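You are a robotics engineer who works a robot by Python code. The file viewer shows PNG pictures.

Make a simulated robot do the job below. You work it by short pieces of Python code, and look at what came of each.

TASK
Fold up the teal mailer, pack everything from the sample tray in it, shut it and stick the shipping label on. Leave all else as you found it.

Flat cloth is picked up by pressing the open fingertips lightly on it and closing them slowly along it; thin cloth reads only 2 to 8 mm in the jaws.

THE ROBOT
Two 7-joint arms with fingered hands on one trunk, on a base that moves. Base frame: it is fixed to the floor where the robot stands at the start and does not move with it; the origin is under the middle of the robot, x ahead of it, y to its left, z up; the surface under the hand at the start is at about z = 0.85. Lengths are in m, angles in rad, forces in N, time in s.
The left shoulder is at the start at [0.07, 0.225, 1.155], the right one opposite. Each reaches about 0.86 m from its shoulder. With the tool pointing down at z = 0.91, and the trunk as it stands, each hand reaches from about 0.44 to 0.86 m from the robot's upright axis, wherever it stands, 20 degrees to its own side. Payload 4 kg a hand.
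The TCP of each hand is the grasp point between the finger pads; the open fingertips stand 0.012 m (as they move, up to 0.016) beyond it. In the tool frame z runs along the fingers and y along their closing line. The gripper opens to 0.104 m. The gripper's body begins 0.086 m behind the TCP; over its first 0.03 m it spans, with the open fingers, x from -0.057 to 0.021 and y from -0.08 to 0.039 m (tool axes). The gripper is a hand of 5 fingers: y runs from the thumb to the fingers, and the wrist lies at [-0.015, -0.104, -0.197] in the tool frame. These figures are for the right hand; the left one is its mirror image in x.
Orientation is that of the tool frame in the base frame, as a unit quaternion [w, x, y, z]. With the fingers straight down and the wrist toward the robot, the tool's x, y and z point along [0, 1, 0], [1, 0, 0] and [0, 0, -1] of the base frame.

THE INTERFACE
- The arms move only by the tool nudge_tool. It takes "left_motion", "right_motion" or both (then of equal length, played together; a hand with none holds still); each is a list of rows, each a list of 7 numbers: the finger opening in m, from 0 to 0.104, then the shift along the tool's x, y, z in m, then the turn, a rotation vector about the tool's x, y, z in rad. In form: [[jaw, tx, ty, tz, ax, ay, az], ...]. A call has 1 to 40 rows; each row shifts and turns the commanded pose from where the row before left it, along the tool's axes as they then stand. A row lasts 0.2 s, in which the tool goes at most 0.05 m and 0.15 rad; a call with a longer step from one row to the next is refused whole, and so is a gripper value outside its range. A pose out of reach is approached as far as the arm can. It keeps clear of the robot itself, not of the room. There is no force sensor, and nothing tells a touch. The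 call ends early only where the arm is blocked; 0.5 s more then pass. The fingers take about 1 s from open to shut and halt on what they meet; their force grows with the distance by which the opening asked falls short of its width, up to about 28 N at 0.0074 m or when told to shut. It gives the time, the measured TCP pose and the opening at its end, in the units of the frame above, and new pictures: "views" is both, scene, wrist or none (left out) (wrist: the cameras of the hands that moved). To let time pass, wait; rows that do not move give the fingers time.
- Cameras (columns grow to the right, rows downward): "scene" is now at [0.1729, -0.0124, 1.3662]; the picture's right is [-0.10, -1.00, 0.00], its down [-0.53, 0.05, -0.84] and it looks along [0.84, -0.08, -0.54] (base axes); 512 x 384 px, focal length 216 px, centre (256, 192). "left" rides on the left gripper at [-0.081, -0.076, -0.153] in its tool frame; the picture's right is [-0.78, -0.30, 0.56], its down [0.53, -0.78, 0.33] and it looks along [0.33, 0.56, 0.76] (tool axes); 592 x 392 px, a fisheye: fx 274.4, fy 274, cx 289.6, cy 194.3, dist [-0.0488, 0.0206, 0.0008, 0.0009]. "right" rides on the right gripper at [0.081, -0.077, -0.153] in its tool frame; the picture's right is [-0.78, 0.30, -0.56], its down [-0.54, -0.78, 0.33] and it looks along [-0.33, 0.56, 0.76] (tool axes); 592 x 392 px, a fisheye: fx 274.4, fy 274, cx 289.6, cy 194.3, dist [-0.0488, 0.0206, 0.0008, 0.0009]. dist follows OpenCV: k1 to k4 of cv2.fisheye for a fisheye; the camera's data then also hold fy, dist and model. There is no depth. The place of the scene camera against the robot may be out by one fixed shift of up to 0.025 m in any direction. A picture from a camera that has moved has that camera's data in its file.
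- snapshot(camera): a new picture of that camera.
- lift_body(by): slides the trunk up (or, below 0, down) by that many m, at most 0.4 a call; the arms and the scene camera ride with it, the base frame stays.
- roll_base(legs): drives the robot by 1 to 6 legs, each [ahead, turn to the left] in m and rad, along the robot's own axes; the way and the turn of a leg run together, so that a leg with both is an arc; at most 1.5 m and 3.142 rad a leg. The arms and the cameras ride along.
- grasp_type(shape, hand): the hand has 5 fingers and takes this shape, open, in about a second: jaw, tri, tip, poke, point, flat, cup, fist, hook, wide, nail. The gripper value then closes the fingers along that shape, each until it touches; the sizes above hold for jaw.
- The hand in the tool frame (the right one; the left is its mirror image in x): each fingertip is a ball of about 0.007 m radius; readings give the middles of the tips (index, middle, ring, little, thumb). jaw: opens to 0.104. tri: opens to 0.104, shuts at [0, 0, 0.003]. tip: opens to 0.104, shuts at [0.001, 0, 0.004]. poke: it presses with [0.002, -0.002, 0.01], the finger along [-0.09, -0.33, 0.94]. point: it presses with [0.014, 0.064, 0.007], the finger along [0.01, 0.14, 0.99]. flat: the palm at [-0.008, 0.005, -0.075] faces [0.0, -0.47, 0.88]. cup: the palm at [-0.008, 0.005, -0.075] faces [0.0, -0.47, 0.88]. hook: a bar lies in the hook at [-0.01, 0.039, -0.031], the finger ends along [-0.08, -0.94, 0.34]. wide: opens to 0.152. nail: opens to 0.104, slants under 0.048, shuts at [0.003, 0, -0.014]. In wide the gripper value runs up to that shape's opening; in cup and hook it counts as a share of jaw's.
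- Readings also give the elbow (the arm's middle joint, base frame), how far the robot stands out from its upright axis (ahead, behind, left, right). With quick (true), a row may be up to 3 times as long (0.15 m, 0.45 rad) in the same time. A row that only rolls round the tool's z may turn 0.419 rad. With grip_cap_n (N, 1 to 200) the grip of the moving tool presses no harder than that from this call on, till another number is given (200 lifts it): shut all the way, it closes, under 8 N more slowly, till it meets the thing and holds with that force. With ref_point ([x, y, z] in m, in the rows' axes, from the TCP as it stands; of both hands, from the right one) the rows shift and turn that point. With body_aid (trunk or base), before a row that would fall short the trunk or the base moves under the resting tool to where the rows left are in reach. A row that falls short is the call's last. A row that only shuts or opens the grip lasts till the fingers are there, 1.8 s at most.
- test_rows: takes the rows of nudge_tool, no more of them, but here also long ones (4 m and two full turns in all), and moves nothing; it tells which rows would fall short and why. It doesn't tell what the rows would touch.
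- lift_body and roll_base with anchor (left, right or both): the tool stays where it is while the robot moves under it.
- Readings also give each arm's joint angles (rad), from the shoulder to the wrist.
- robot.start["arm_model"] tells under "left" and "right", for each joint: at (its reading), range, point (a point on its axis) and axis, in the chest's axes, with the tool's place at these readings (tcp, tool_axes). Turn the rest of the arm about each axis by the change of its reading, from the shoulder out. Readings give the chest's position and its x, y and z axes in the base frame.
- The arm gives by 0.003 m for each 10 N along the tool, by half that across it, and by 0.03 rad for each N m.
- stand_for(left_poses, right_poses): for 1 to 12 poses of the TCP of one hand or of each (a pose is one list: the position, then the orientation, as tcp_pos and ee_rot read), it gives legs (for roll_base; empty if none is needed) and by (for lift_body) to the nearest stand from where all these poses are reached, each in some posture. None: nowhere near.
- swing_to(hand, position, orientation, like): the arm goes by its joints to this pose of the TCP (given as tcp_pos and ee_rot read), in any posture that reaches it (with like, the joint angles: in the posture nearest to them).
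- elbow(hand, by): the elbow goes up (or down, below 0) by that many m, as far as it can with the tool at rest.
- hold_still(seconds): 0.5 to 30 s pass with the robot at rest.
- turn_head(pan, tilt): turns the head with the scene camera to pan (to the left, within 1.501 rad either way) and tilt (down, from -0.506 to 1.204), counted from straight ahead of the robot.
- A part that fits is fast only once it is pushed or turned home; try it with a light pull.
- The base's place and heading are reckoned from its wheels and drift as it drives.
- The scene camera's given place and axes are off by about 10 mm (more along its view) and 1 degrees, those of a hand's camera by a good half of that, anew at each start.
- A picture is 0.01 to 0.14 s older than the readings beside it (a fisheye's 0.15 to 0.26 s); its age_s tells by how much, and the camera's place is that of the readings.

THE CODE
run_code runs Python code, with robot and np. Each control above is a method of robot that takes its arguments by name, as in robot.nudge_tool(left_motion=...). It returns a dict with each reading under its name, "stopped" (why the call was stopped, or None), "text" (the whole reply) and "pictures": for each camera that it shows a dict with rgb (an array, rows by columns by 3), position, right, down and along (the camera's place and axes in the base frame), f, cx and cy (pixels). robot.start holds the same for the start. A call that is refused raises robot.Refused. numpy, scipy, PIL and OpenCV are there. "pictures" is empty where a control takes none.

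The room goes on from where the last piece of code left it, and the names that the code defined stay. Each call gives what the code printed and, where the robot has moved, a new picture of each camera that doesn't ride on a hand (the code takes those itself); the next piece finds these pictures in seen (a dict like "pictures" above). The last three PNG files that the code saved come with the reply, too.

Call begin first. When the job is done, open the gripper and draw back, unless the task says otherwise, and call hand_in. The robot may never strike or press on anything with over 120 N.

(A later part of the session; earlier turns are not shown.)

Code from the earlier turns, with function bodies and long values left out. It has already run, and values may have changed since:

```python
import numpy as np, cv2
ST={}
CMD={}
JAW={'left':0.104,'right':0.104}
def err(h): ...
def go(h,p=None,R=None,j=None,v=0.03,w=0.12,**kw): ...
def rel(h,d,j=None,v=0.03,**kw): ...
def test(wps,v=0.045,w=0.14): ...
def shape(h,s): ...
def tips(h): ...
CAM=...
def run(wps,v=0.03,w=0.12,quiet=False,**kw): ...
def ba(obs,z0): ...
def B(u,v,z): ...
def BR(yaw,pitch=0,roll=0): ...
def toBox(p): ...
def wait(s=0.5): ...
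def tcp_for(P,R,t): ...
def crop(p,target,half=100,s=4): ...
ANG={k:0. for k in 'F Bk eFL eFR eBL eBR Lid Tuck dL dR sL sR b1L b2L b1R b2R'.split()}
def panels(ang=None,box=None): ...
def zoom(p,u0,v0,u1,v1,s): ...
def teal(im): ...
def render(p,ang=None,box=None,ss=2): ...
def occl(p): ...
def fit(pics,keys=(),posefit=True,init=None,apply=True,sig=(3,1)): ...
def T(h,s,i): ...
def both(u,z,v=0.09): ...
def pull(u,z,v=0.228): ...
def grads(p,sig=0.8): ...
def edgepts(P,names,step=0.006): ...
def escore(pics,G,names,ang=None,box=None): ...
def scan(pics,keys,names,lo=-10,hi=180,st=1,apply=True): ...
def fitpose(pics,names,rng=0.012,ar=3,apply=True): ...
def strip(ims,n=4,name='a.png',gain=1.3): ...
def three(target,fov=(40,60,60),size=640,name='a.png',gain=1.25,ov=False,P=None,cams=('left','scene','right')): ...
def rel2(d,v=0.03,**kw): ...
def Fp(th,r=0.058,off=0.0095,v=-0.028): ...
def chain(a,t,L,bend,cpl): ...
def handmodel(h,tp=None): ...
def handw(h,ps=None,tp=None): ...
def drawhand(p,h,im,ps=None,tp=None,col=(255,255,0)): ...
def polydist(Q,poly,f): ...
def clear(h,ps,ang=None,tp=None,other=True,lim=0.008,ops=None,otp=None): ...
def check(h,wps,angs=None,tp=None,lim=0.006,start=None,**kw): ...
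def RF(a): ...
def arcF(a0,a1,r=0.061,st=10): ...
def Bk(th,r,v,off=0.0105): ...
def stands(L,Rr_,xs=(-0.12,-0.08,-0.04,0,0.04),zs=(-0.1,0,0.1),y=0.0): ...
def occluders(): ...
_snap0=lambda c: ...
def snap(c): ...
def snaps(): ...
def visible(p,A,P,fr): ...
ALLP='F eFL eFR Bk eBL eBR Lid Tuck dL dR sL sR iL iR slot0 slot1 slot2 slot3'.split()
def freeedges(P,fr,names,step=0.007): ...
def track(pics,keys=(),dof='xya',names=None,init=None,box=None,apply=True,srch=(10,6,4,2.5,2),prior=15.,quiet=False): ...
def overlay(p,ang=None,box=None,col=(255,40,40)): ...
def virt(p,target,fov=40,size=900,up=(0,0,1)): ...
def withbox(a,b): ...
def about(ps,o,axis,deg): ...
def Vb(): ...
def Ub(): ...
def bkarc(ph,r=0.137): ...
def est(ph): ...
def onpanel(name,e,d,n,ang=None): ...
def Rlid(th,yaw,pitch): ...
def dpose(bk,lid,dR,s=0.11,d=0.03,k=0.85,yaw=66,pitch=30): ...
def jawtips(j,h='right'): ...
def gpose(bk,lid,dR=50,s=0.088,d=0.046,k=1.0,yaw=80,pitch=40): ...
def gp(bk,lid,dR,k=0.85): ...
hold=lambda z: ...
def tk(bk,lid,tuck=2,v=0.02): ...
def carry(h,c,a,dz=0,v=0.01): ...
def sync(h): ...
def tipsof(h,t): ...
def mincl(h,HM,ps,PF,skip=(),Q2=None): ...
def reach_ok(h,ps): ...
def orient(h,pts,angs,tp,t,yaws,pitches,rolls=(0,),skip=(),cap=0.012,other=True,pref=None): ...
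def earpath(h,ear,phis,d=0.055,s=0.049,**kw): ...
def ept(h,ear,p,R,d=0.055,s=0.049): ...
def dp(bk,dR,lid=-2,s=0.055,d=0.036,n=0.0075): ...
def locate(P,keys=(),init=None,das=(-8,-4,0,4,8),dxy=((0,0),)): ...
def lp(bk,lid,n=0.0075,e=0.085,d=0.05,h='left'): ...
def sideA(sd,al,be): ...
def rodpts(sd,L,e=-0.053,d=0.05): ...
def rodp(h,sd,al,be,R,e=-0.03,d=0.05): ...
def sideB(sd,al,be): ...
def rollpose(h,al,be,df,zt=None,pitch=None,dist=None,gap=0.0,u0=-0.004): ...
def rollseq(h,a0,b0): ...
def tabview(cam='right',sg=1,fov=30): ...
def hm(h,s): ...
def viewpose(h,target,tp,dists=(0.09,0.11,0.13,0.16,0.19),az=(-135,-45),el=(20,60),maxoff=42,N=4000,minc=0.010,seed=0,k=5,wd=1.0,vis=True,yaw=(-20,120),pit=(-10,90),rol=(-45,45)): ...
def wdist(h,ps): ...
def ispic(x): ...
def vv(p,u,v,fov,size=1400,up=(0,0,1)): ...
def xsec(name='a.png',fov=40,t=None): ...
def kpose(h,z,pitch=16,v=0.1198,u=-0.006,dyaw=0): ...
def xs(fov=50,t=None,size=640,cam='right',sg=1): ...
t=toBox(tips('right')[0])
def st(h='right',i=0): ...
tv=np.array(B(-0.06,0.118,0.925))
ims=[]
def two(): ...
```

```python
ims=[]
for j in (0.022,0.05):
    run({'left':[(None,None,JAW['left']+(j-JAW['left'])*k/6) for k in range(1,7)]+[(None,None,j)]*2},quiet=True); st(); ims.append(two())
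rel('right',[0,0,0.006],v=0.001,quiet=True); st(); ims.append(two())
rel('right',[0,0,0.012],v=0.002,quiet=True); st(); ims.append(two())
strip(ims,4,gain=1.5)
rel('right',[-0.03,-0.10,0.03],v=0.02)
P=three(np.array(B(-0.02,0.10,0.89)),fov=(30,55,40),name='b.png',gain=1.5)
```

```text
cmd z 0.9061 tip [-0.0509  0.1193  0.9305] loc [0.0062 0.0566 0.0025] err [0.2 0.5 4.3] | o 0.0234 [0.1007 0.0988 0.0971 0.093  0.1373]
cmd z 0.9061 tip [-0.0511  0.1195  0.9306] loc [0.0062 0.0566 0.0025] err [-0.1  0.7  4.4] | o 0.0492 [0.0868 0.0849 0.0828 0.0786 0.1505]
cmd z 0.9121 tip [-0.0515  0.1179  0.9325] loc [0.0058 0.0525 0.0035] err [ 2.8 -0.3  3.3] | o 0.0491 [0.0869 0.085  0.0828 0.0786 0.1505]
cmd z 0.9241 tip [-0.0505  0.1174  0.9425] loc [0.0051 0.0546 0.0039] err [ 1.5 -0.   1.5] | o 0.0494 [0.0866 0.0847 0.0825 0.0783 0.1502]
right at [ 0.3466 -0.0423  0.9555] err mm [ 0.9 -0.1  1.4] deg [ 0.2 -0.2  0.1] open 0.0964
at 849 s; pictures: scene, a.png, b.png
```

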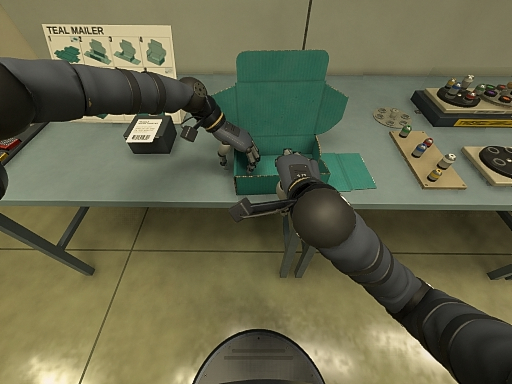

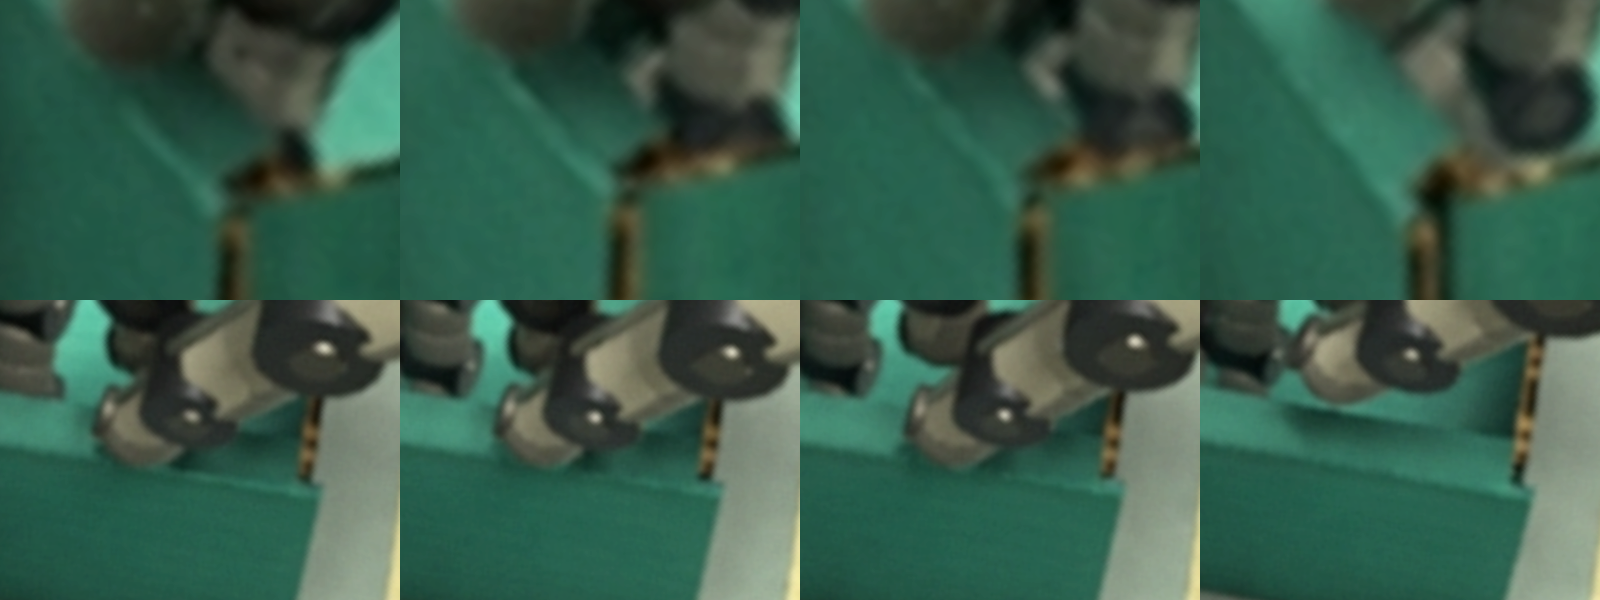

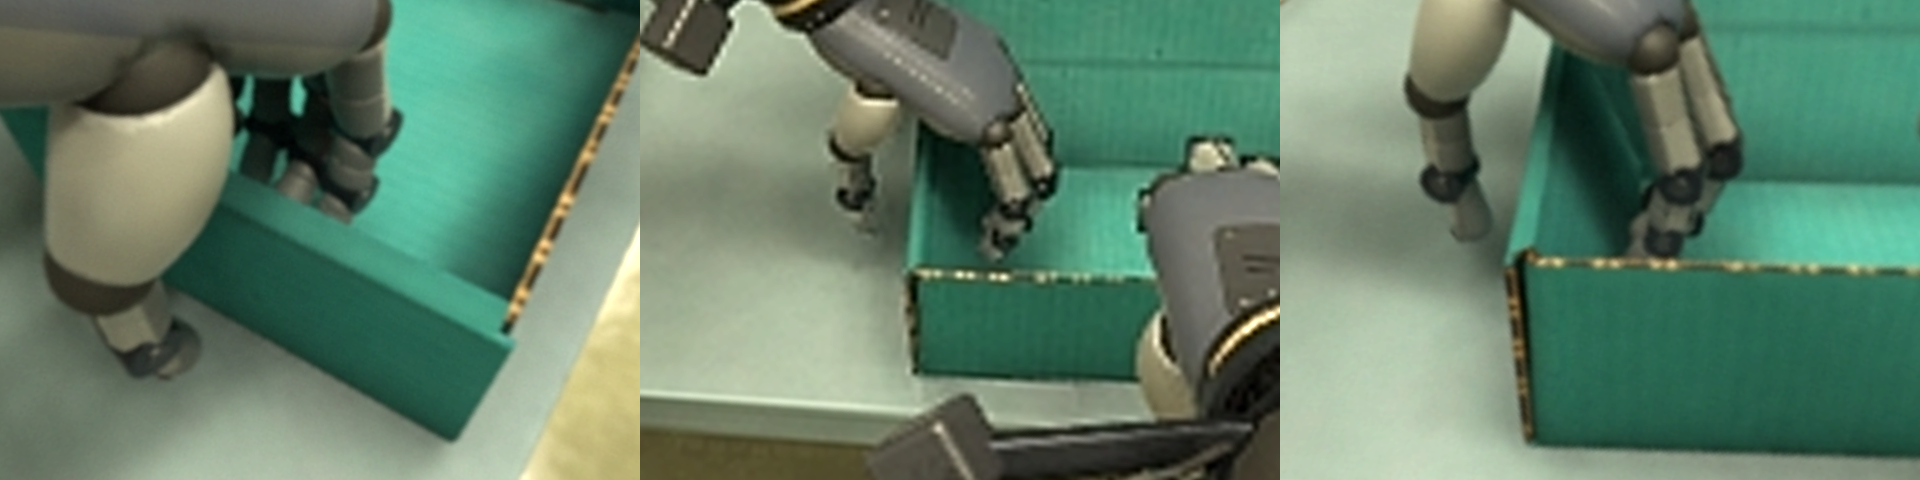

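```python
shape('right','fist')
P=snaps(); track(P,['F','Bk','Lid','sL'],names=[n for n in ALLP if n!='iL'])
R=BR(8,68,-15); c=np.array(B(-0.074-0.075,0.121,0.927)); pv=c-R@CAM['right'][0]
w=[(pv+[-0.05,-0.02,0.04],R),(pv,R)]
check('right',w,lim=0.01); print(test({'right':w}).split('\n')[0])
```

```text
track c [ 0.4837 -0.0495  0.    ] a 3.0 d {'x': -0.9, 'y': 0.4, 'a': 1.8} {'F': 94.1, 'Bk': 89.1, 'Lid': -3.2, 'sL': 89.3} n 825 med 0.40
 wp 1 {'OTHER:th2': 8, 'OTHER:th3': 9}
every row is in reach
at 852 s; pictures: scene
```

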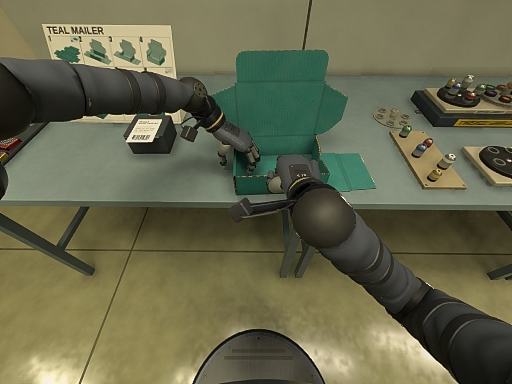

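```python
run({'right':w[:1]},v=0.025); run({'right':w[1:]},v=0.01)
a=xs(20,np.array(B(-0.076,0.119,0.922)),800)
rel('right',[0,0,0.025],v=0.01)
b=xs(24,np.array(B(-0.076,0.116,0.922)),800)
strip([a,b],2,gain=1.6)
```

```text
right at [ 0.4447 -0.0445  0.9925] err mm [-0.  -0.3  1.6] deg [ 0.2 -0.2 -0.2] open 0.0959
right at [ 0.496  -0.0237  0.9529] err mm [1.2 0.5 2. ] deg [ 0.3 -0.2 -0. ] open 0.0959
right at [ 0.4958 -0.0246  0.9764] err mm [ 1.  -0.4  0.5] deg [ 0.3 -0.1  0.1] open 0.0959
at 858 s; pictures: scene, a.png
```

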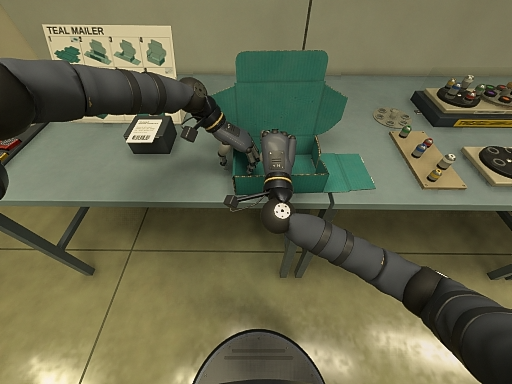

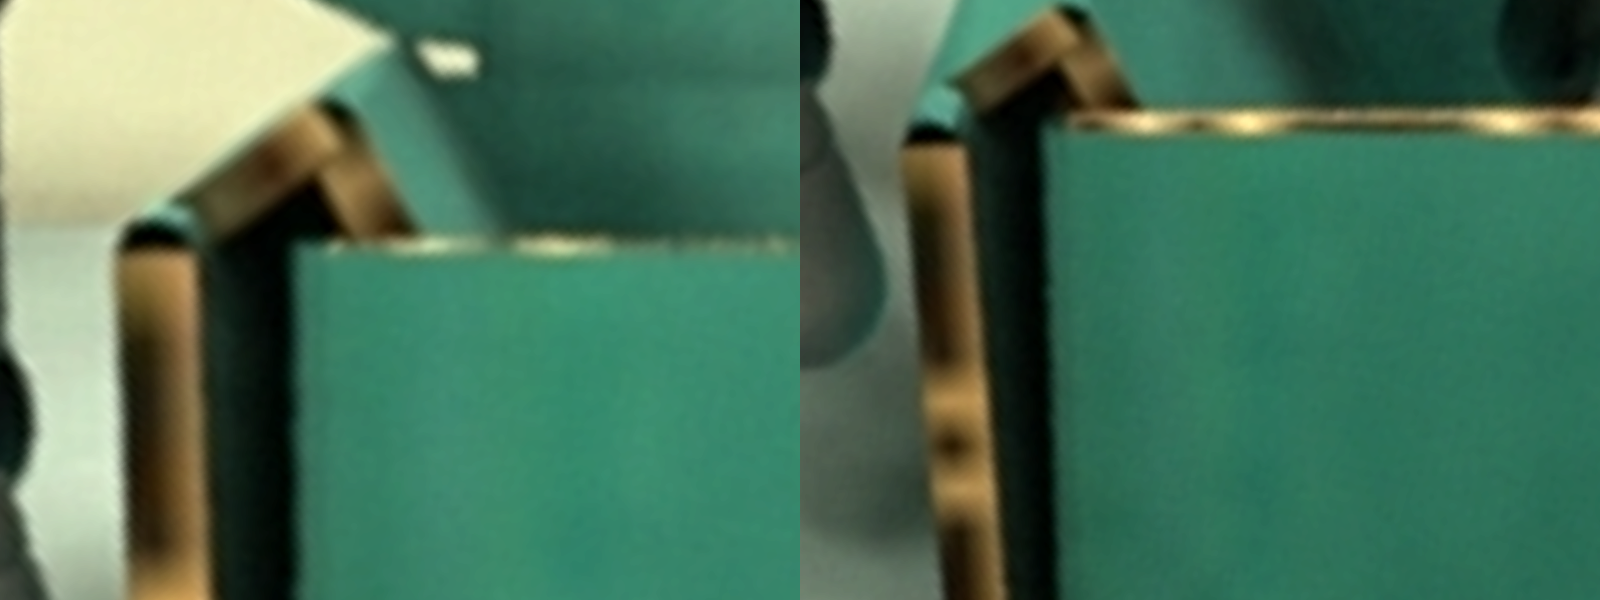

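```python
rel('right',[0,0,-0.022],v=0.01,quiet=True)
tq=np.array(B(-0.076,0.116,0.924)); ims=[]
go('left',j=0.07,quiet=True,grip_cap_n=28); wait(0.5); ims.append(xs(24,tq,480))
for cap in (1,2,4):
    go('left',j=0.0,quiet=True,grip_cap_n=cap); 
    run({'left':[(None,None,0.0)]*10},quiet=True)
    print(cap,ST['left_opening'],np.round([toBox(t)[1] for t in tips('left')],4)); ims.append(xs(24,tq,480))
strip(ims,4,gain=1.6)
```

```text
1 0.0499 [0.0806 0.0813 0.0834 0.0706 0.1407]
2 0.0478 [0.0808 0.0815 0.0836 0.071  0.1411]
4 0.0347 [0.0882 0.0871 0.0836 0.0697 0.1325]
at 870 s; pictures: scene, a.png
```

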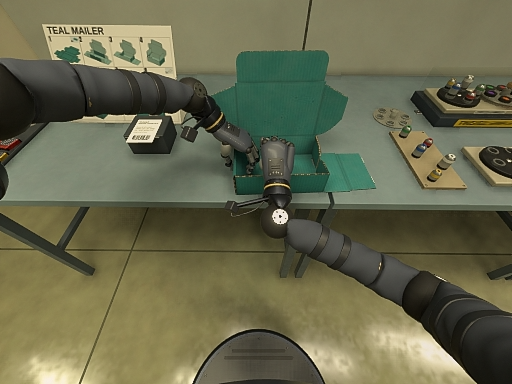

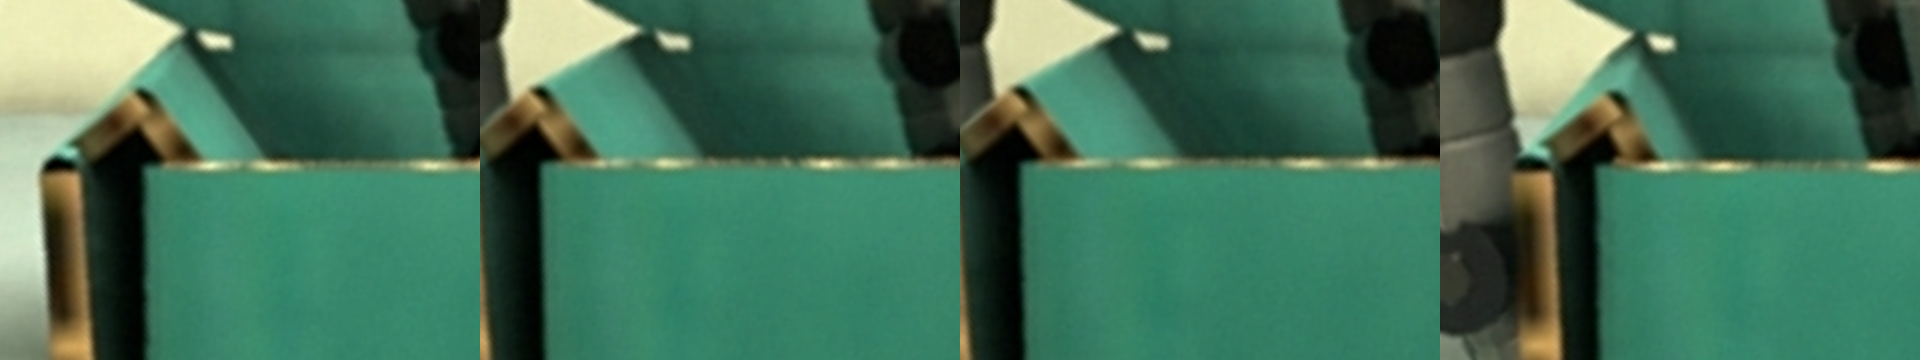

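```python
ims=[]
for cap in (4,6,8,12):
    run({'left':[(None,None,0.0)]*15},quiet=True,grip_cap_n=cap)
    o=ST['left_opening']; run({'left':[(None,None,0.0)]*8},quiet=True)
    print(cap,o,ST['left_opening'],np.round([toBox(t)[1] for t in tips('left')],4)); ims.append(xs(24,tq,480))
strip(ims,4,gain=1.6)
```

```text
4 0.0347 0.0347 [0.0882 0.0871 0.0836 0.0697 0.1325]
6 0.0245 0.0246 [0.0951 0.0939 0.0835 0.0688 0.1266]
8 0.0207 0.0186 [0.0991 0.0978 0.0899 0.0843 0.122 ]
12 0.0138 0.0138 [0.1003 0.0993 0.0962 0.0892 0.1205]
at 891 s; pictures: scene, a.png
```

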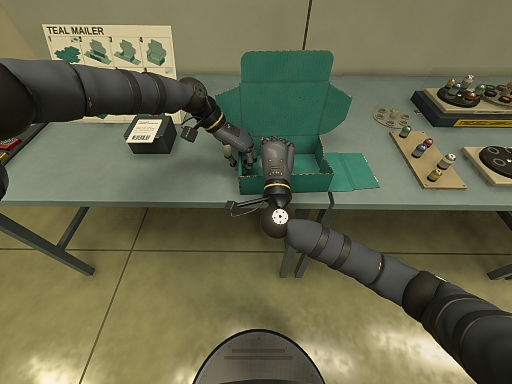

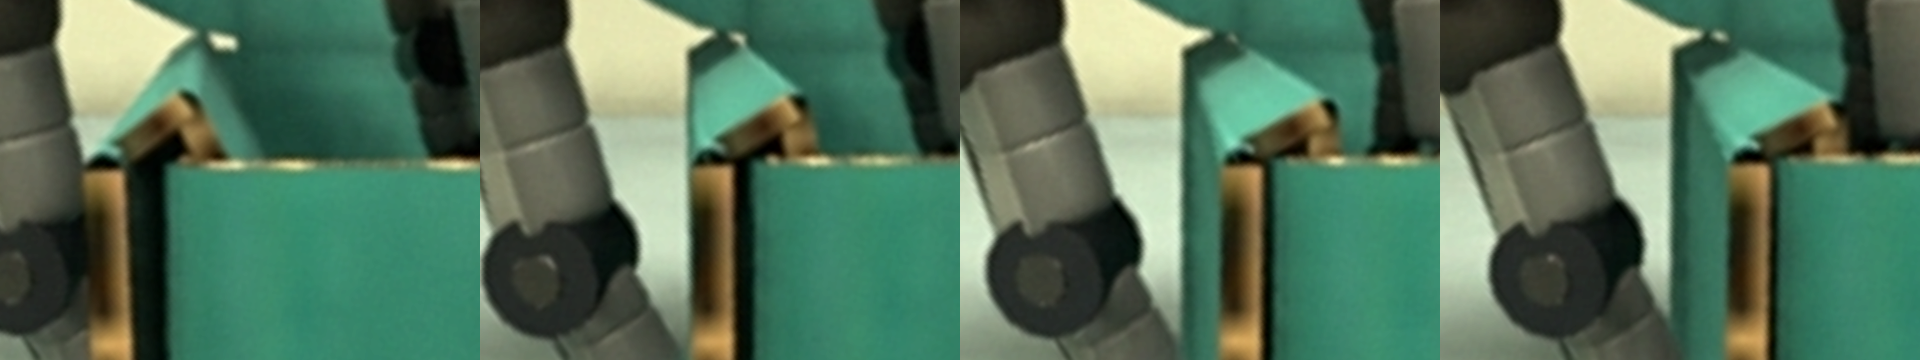

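```python
go('left',j=0.035,quiet=True,grip_cap_n=28); wait(0.5)
rel('right',[-0.06,-0.03,0.05],v=0.02)
shape('right','tri'); go('right',j=0.04,quiet=True)
P=snaps(); ANG.update(b1L=57,b2L=102); NOI=[n for n in ALLP if n!='iL']
locate(P,['F','Bk','Lid','sL'],das=(0,4,8),dxy=((0.01,-0.005),))
print(np.round(ST['right_fingertips'],4)); print(np.round([toBox(t) for t in tips('left')],4))
three(np.array(B(-0.05,0.1,0.91)),fov=(45,55,55),P=P,ov=True)
```

```text
right at [ 0.4339 -0.054   1.0049] err mm [-0.9  0.2  1. ] deg [ 0.3 -0.1  0.1] open 0.0959
track c [ 0.4848 -0.0468  0.    ] a 2.1 d {'x': -0.0, 'y': 0.7, 'a': 0.4} {'F': 94.3, 'Bk': 90.2, 'Lid': -4.2, 'sL': 89.8} n 850 med 0.42
[[ 0.0077  0.0266  0.004 ]
 [-0.0095  0.0276  0.0046]
 [-0.0251 -0.0072 -0.0554]
 [-0.0355 -0.0084 -0.0623]
 [ 0.     -0.0268  0.0035]]
[[-0.0126  0.0905  0.877 ]
 [ 0.0041  0.0894  0.8777]
 [ 0.0207  0.087   0.8803]
 [ 0.0348  0.0815  0.8934]
 [-0.0009  0.1403  0.8816]]
at 897 s; pictures: scene, a.png
```

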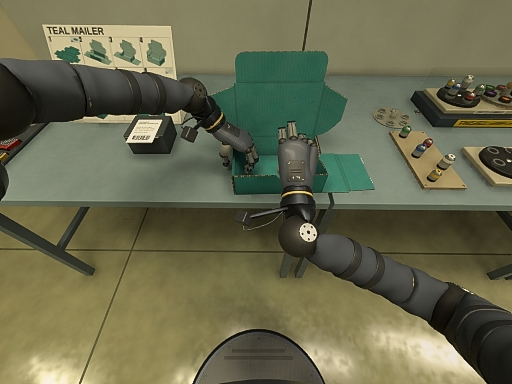

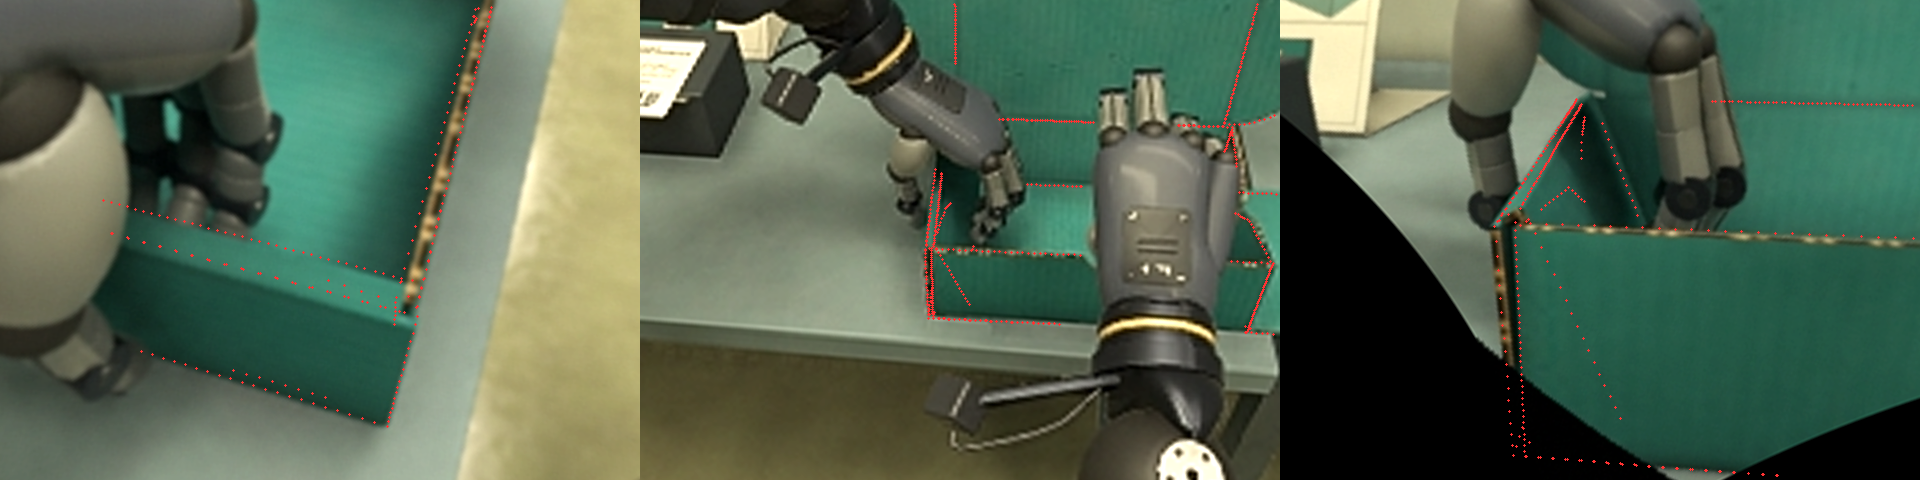

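```python
def fpose(h,v=0.035,z=0.908,pitch=-4,F=None,yaw=0):
    F=ANG['F'] if F is None else F; R=BR(yaw,pitch); u=-0.079+(z-0.852)*np.tan(np.radians(F-90))
    return tcp_for(np.array(B(u,v,z)),R,[0,0,0.004]),R
pf,R=fpose('right',pitch=-4)
w=[(pf+[-0.01,-0.03,0.07],BR(5,30)),(pf+[0,0,0.045],R),(pf,R)]
print([wdist('right',x)[0] for x in w]); check('right',w,lim=0.008); print(test({'right':w}).split('\n')[0])
```

```text
[0.298, 0.41, 0.411]
 wp 2 {'OTHER:idx2': 5, 'OTHER:idx3': 6}
every row is in reach
at 897 s; pictures: scene
```

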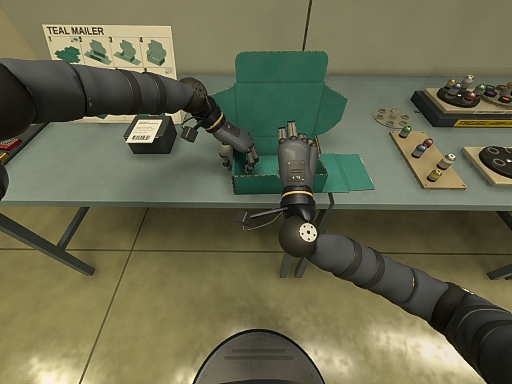

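```python
pf,R=fpose('right',v=0.03,pitch=-4)
w=[(pf+[0.0,-0.04,0.075],BR(5,25)),(pf+[0,0,0.045],R),(pf,R)]
run({'right':w[:2]},v=0.025); run({'right':w[2:]},v=0.012)
go('right',j=0.0,grip_cap_n=20); rel('right',[0,0,-0.003],v=0.003)
print(np.round([toBox(t) for t in tips('right')],4))
P=snaps(); track(P,['F','Bk','Lid','sL'],names=NOI)
three(np.array(B(-0.07,0.115,0.92)),fov=(45,30,30),P=P)
```

```text
right at [ 0.4102 -0.0194  0.9569] err mm [ 1.   0.2 -0.1] deg [-0.2 -0.1 -0. ] open 0.0393
right at [ 0.4105 -0.0191  0.9134] err mm [1.2 0.4 1.4] deg [-0.2 -0.1 -0. ] open 0.0393
right at [ 0.4108 -0.0189  0.9134] err mm [1.6 0.7 1.4] deg [-0.2 -0.1 -0. ] open 0.0
right at [ 0.4092 -0.0178  0.9129] err mm [0.  1.7 3.9] deg [-0.  -0.6  0.1] open 0.0
[[-0.0717  0.0386  0.9085]
 [-0.0718  0.0197  0.9097]
 [-0.0774  0.0069  0.9766]
 [-0.0782 -0.004   0.9814]
 [-0.0844  0.0306  0.9103]]
track c [ 0.4831 -0.0426  0.    ] a 2.4 d {'x': -1.6, 'y': 4.2, 'a': 0.9} {'F': 93.3, 'Bk': 89.6, 'Lid': -1.9, 'sL': 90.1} n 530 med 0.38
at 906 s; pictures: scene, a.png
```

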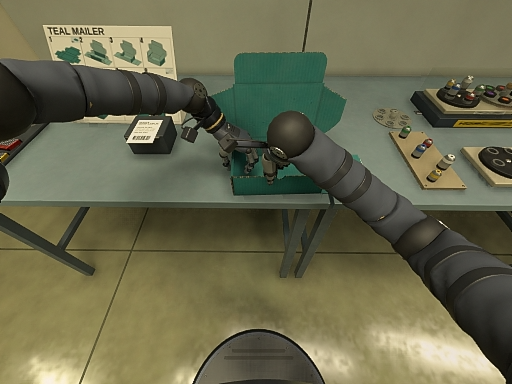

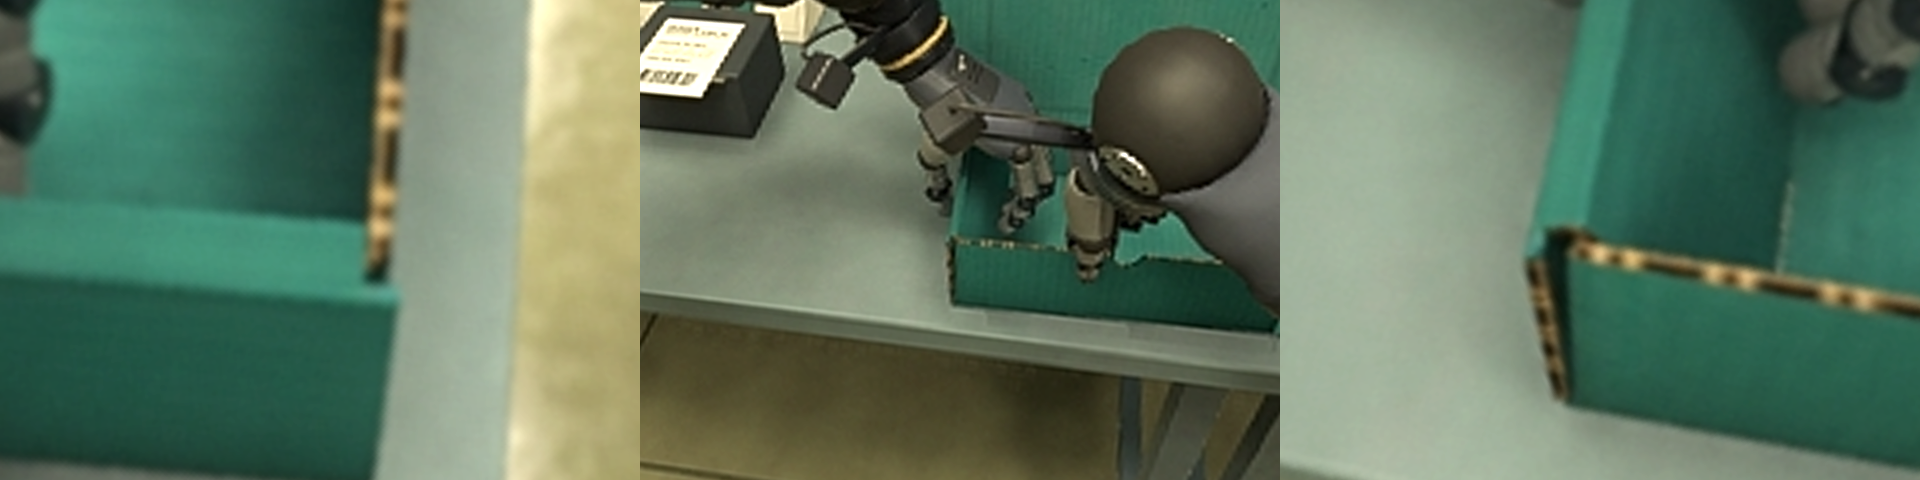

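```python
ps=about(CMD['right'],np.array(B(-0.079,0,0.852)),Vb(),-5)
print(ps[0]-CMD['right'][0])
go('right',ps[0],ps[1],v=0.002,w=0.02)
P=snaps(); track(P,['F','Bk','Lid','sL'],names=NOI,init={'F':89})
three(np.array(B(-0.07,0.115,0.92)),fov=(45,30,30),P=P)
```

```text
[-0.005  -0.0002  0.0003]
right at [ 0.4057 -0.0194  0.9142] err mm [1.5 0.4 4.9] deg [-0.1 -0.1 -0.1] open 0.0
track c [ 0.4823 -0.0428  0.    ] a 2.1 d {'x': -0.9, 'y': -0.2, 'a': -0.9} {'F': 90.2, 'Bk': 88.5, 'Lid': -0.7, 'sL': 89.6} n 548 med 0.35
at 907 s; pictures: scene, a.png
```

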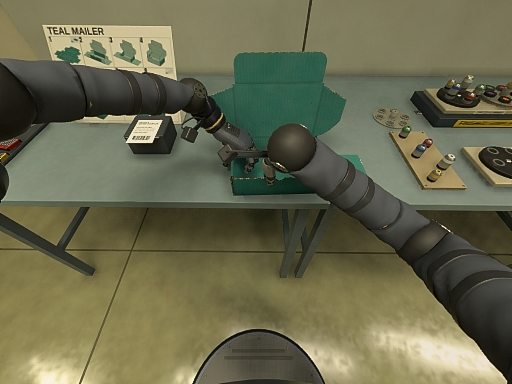

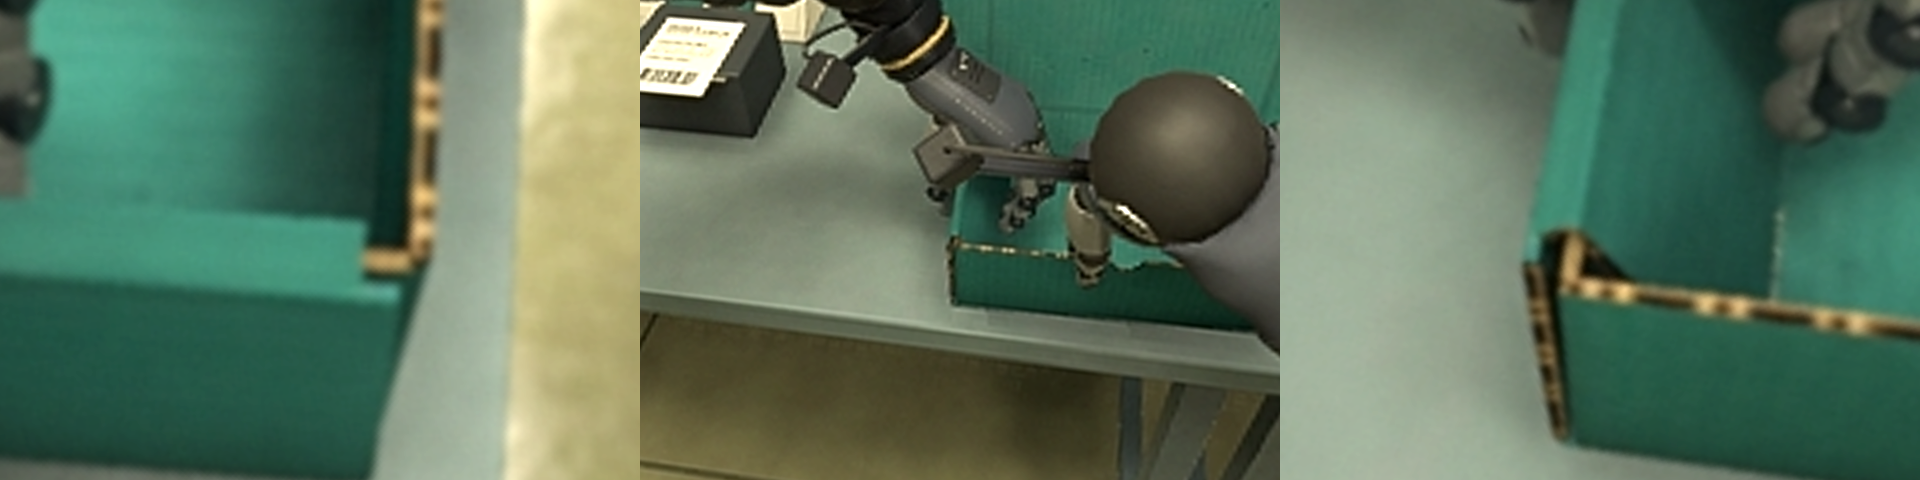

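```python
ps=about(CMD['right'],np.array(B(-0.079,0,0.852)),Vb(),1.8)
go('right',ps[0],ps[1],v=0.002,w=0.02)
p,R=kpose('left',0.879,-3,dyaw=-3); print(p-CMD['left'][0]); go('left',p,R,v=0.003,w=0.03)
def two(): return np.vstack([virt(snap('right'),np.array(B(-0.06,0.112,0.905)),26,480)['rgb'],virt(snap('left'),np.array(B(-0.065,0.118,0.925)),22,480)['rgb']])
ims=[two()]
for j in (0.02,0.011,0.0):
    run({'left':[(None,None,JAW['left']+(j-JAW['left'])*k/5) for k in range(1,6)]+[(None,None,j)]*3},quiet=True); print(ST['left_opening'],np.round([toBox(t)[1] for t in tips('left')],4)); ims.append(two())
strip(ims,4,gain=1.6)
```

```text
right at [ 0.406  -0.0189  0.9142] err mm [-0.1  0.8  5. ] deg [ 0.2 -0.5 -0. ] open 0.0
[-0.0052  0.0082  0.    ]
left at [0.4714 0.0748 0.8818] err mm [-0.5 -1.8 -0.2] deg [-0.  -0.1 -0. ] open 0.0332
0.0177 [0.1032 0.1027 0.1019 0.0991 0.1361]
0.0127 [0.1079 0.1085 0.1081 0.1058 0.1292]
0.0088 [0.1106 0.1103 0.1091 0.1085 0.1281]
at 916 s; pictures: scene, a.png
```

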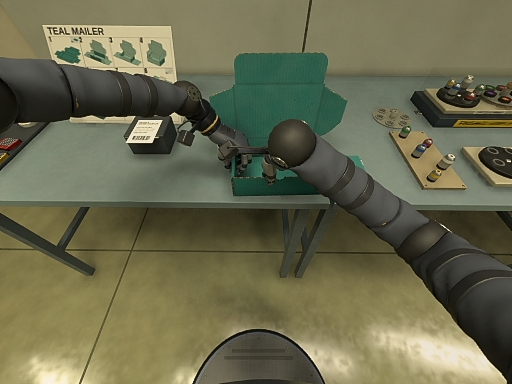

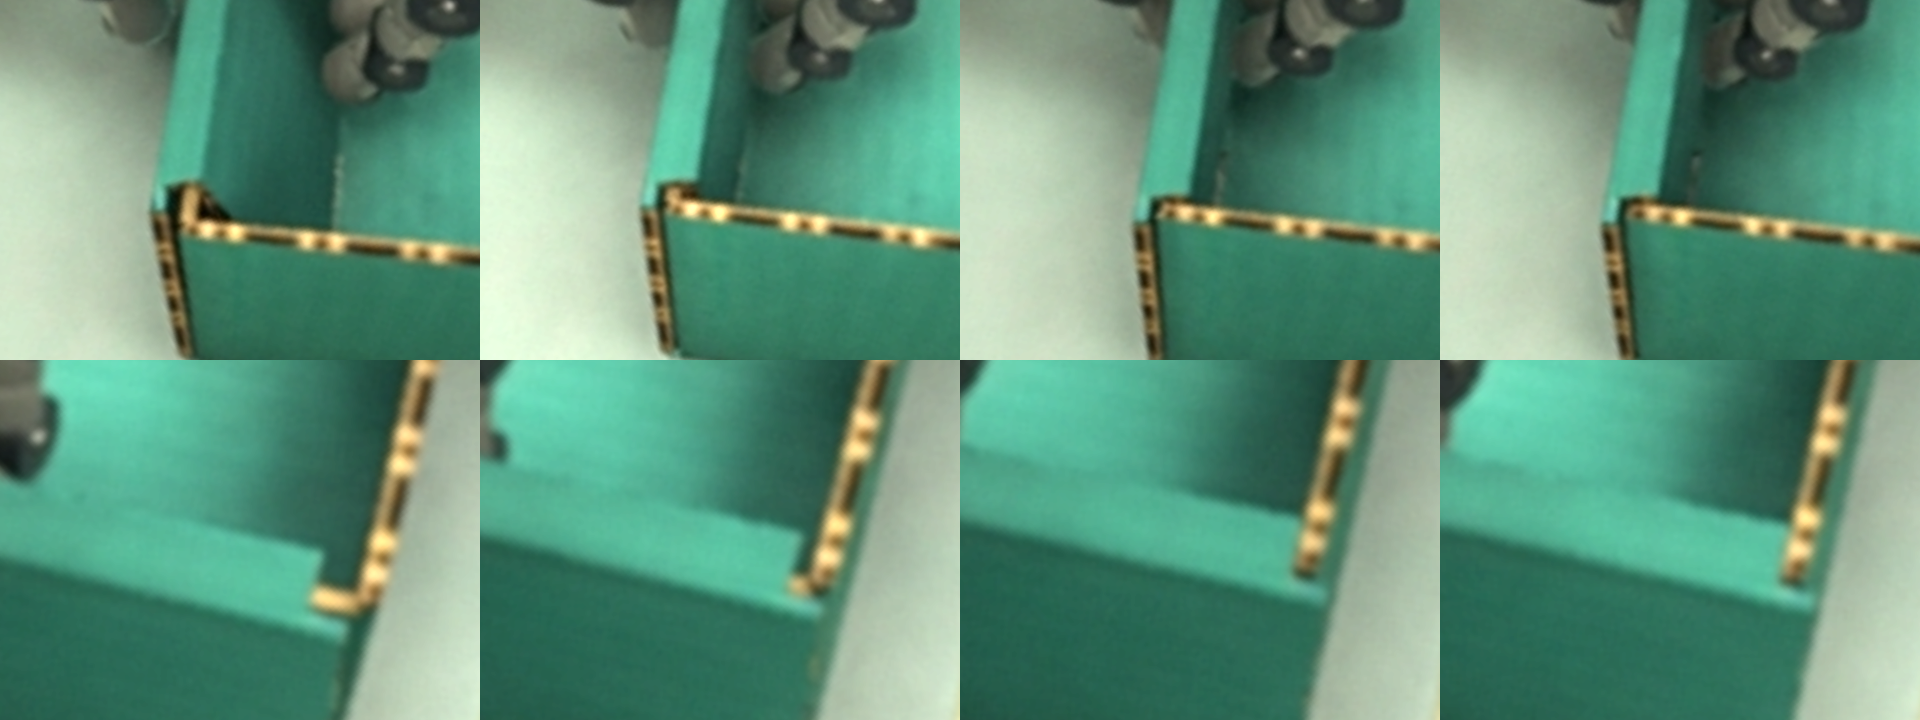

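```python
go('left',j=0.011,quiet=True); ims=[two()]
for k in range(3):
    ps=about(CMD['right'],np.array(B(-0.079,0,0.852)),Vb(),-2.5)
    go('right',ps[0],ps[1],v=0.002,w=0.02); print(ST['left_opening'],np.round([toBox(t)[1] for t in tips('left')],4)); ims.append(two())
strip(ims,4,gain=1.6)
```

```text
right at [ 0.4054 -0.0198  0.912 ] err mm [ 1.9 -0.1  2.7] deg [-0.1 -0.3 -0.2] open 0.0
0.0113 [0.1112 0.1099 0.1102 0.1084 0.1304]
right at [ 0.4015 -0.0195  0.9123] err mm [0.5 0.3 3. ] deg [ 0.1 -0.3 -0.3] open 0.0
0.0115 [0.1066 0.1072 0.1085 0.1067 0.1329]
right at [ 0.3978 -0.0198  0.9126] err mm [-0.7  0.2  3.4] deg [ 0.2 -0.1 -0.2] open 0.0
0.0105 [0.1069 0.1065 0.106  0.107  0.132 ]
at 920 s; pictures: scene, a.png
```

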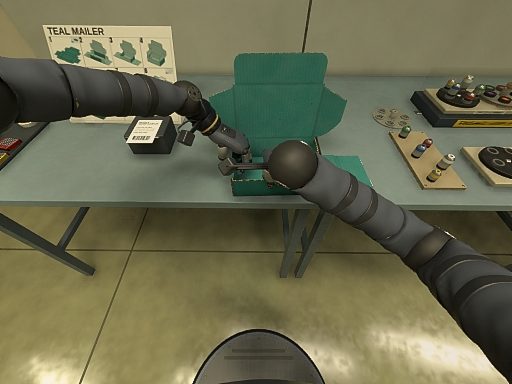

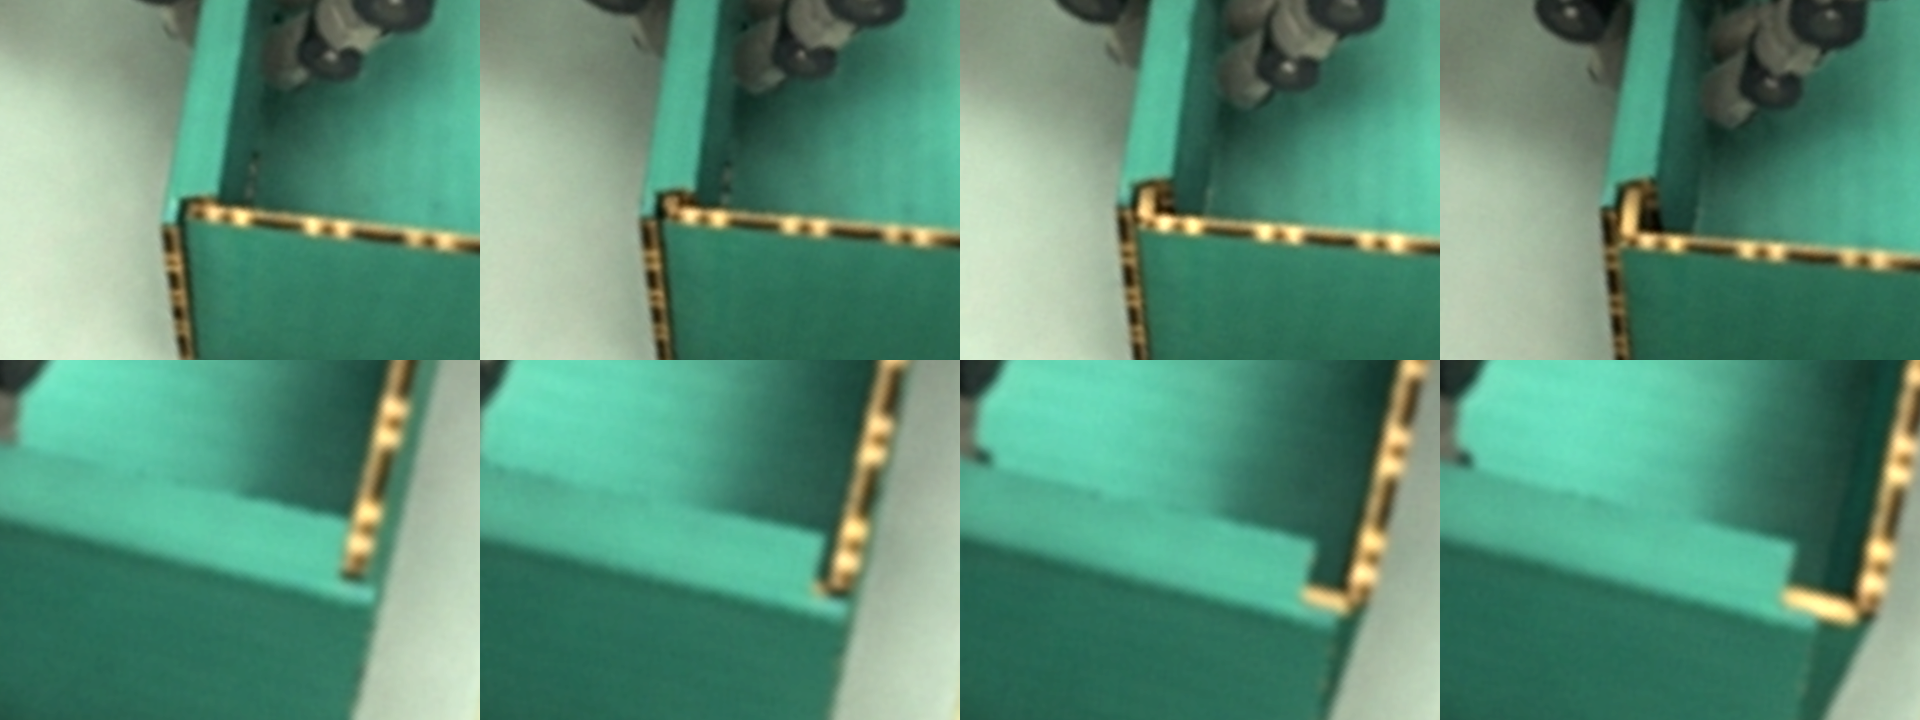

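```python
ps=about(CMD['right'],np.array(B(-0.079,0,0.852)),Vb(),2.6)
go('right',ps[0],ps[1],v=0.002,w=0.02); ims=[two()]
go('left',j=0.0,quiet=True,grip_cap_n=28); wait(1); print(ST['left_opening'],np.round([toBox(t)[1] for t in tips('left')],4)); ims.append(two())
go('left',j=0.007,quiet=True); wait(1); print(ST['left_opening'],np.round([toBox(t)[1] for t in tips('left')],4)); ims.append(two())
rel('right',[0,0,0.003],v=0.002,quiet=True); go('right',j=0.03,quiet=True); wait(0.5); ims.append(two())
strip(ims,4,gain=1.6)
```

```text
right at [ 0.4023 -0.0194  0.9146] err mm [1.1 0.5 5.3] deg [ 0.2 -0.2  0.1] open 0.0
0.0071 [0.111  0.1111 0.1094 0.1096 0.1287]
0.0077 [0.1098 0.1082 0.1102 0.1073 0.1307]
at 929 s; pictures: scene, a.png
```

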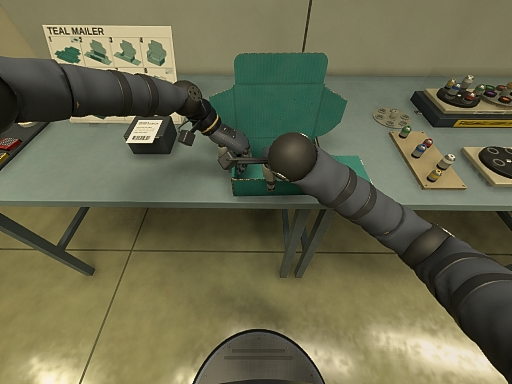

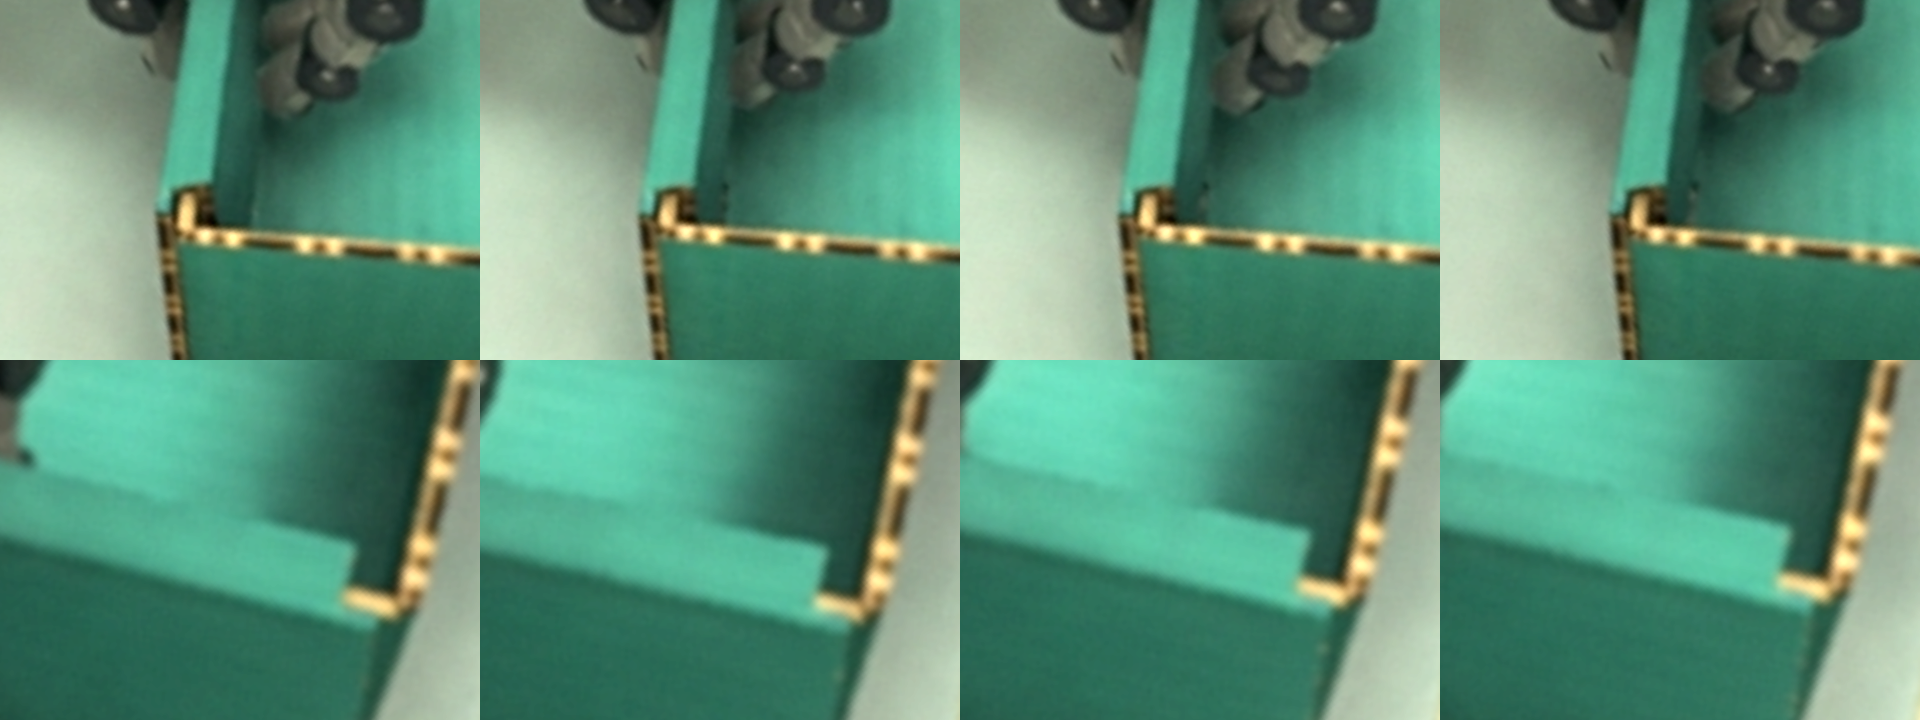

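```python
P=snaps(); track(P,['F','Bk','Lid','sL'],names=NOI)
rel('right',[0,0,0.05],v=0.015,quiet=True); shape('right','fist')
R=BR(8,68,-15); c=np.array(B(-0.074-0.075,0.119,0.94)); pv=c-R@CAM['right'][0]
w=[(pv+[-0.06,-0.03,0.03],R),(pv,R)]
check('right',w,lim=0.01); print(test({'right':w}).split('\n')[0])
run({'right':w[:1]},v=0.025); run({'right':w[1:]},v=0.012)
a=xs(20,np.array(B(-0.076,0.119,0.922)),800)
rel('right',[0,0,-0.014],v=0.01)
b=xs(20,np.array(B(-0.076,0.119,0.922)),800)
strip([a,b],2,gain=1.8)
```

```text
track c [ 0.4804 -0.0444  0.    ] a 2.1 d {'x': -1.9, 'y': -1.7, 'a': 0.1} {'F': 90.0, 'Bk': 89.0, 'Lid': -0.8, 'sL': 91.1} n 571 med 0.35
every row is in reach
right at [ 0.4326 -0.0503  0.9952] err mm [0.6 1.  1.3] deg [-0.1 -0.3  0. ] open 0.0001
right at [ 0.4934 -0.0206  0.9652] err mm [1.4 0.8 1.3] deg [ 0.  -0.3  0.1] open 0.0001
right at [ 0.4932 -0.022   0.9509] err mm [ 1.2 -0.7  1. ] deg [ 0.  -0.3  0.1] open 0.0001
at 937 s; pictures: scene, a.png
```

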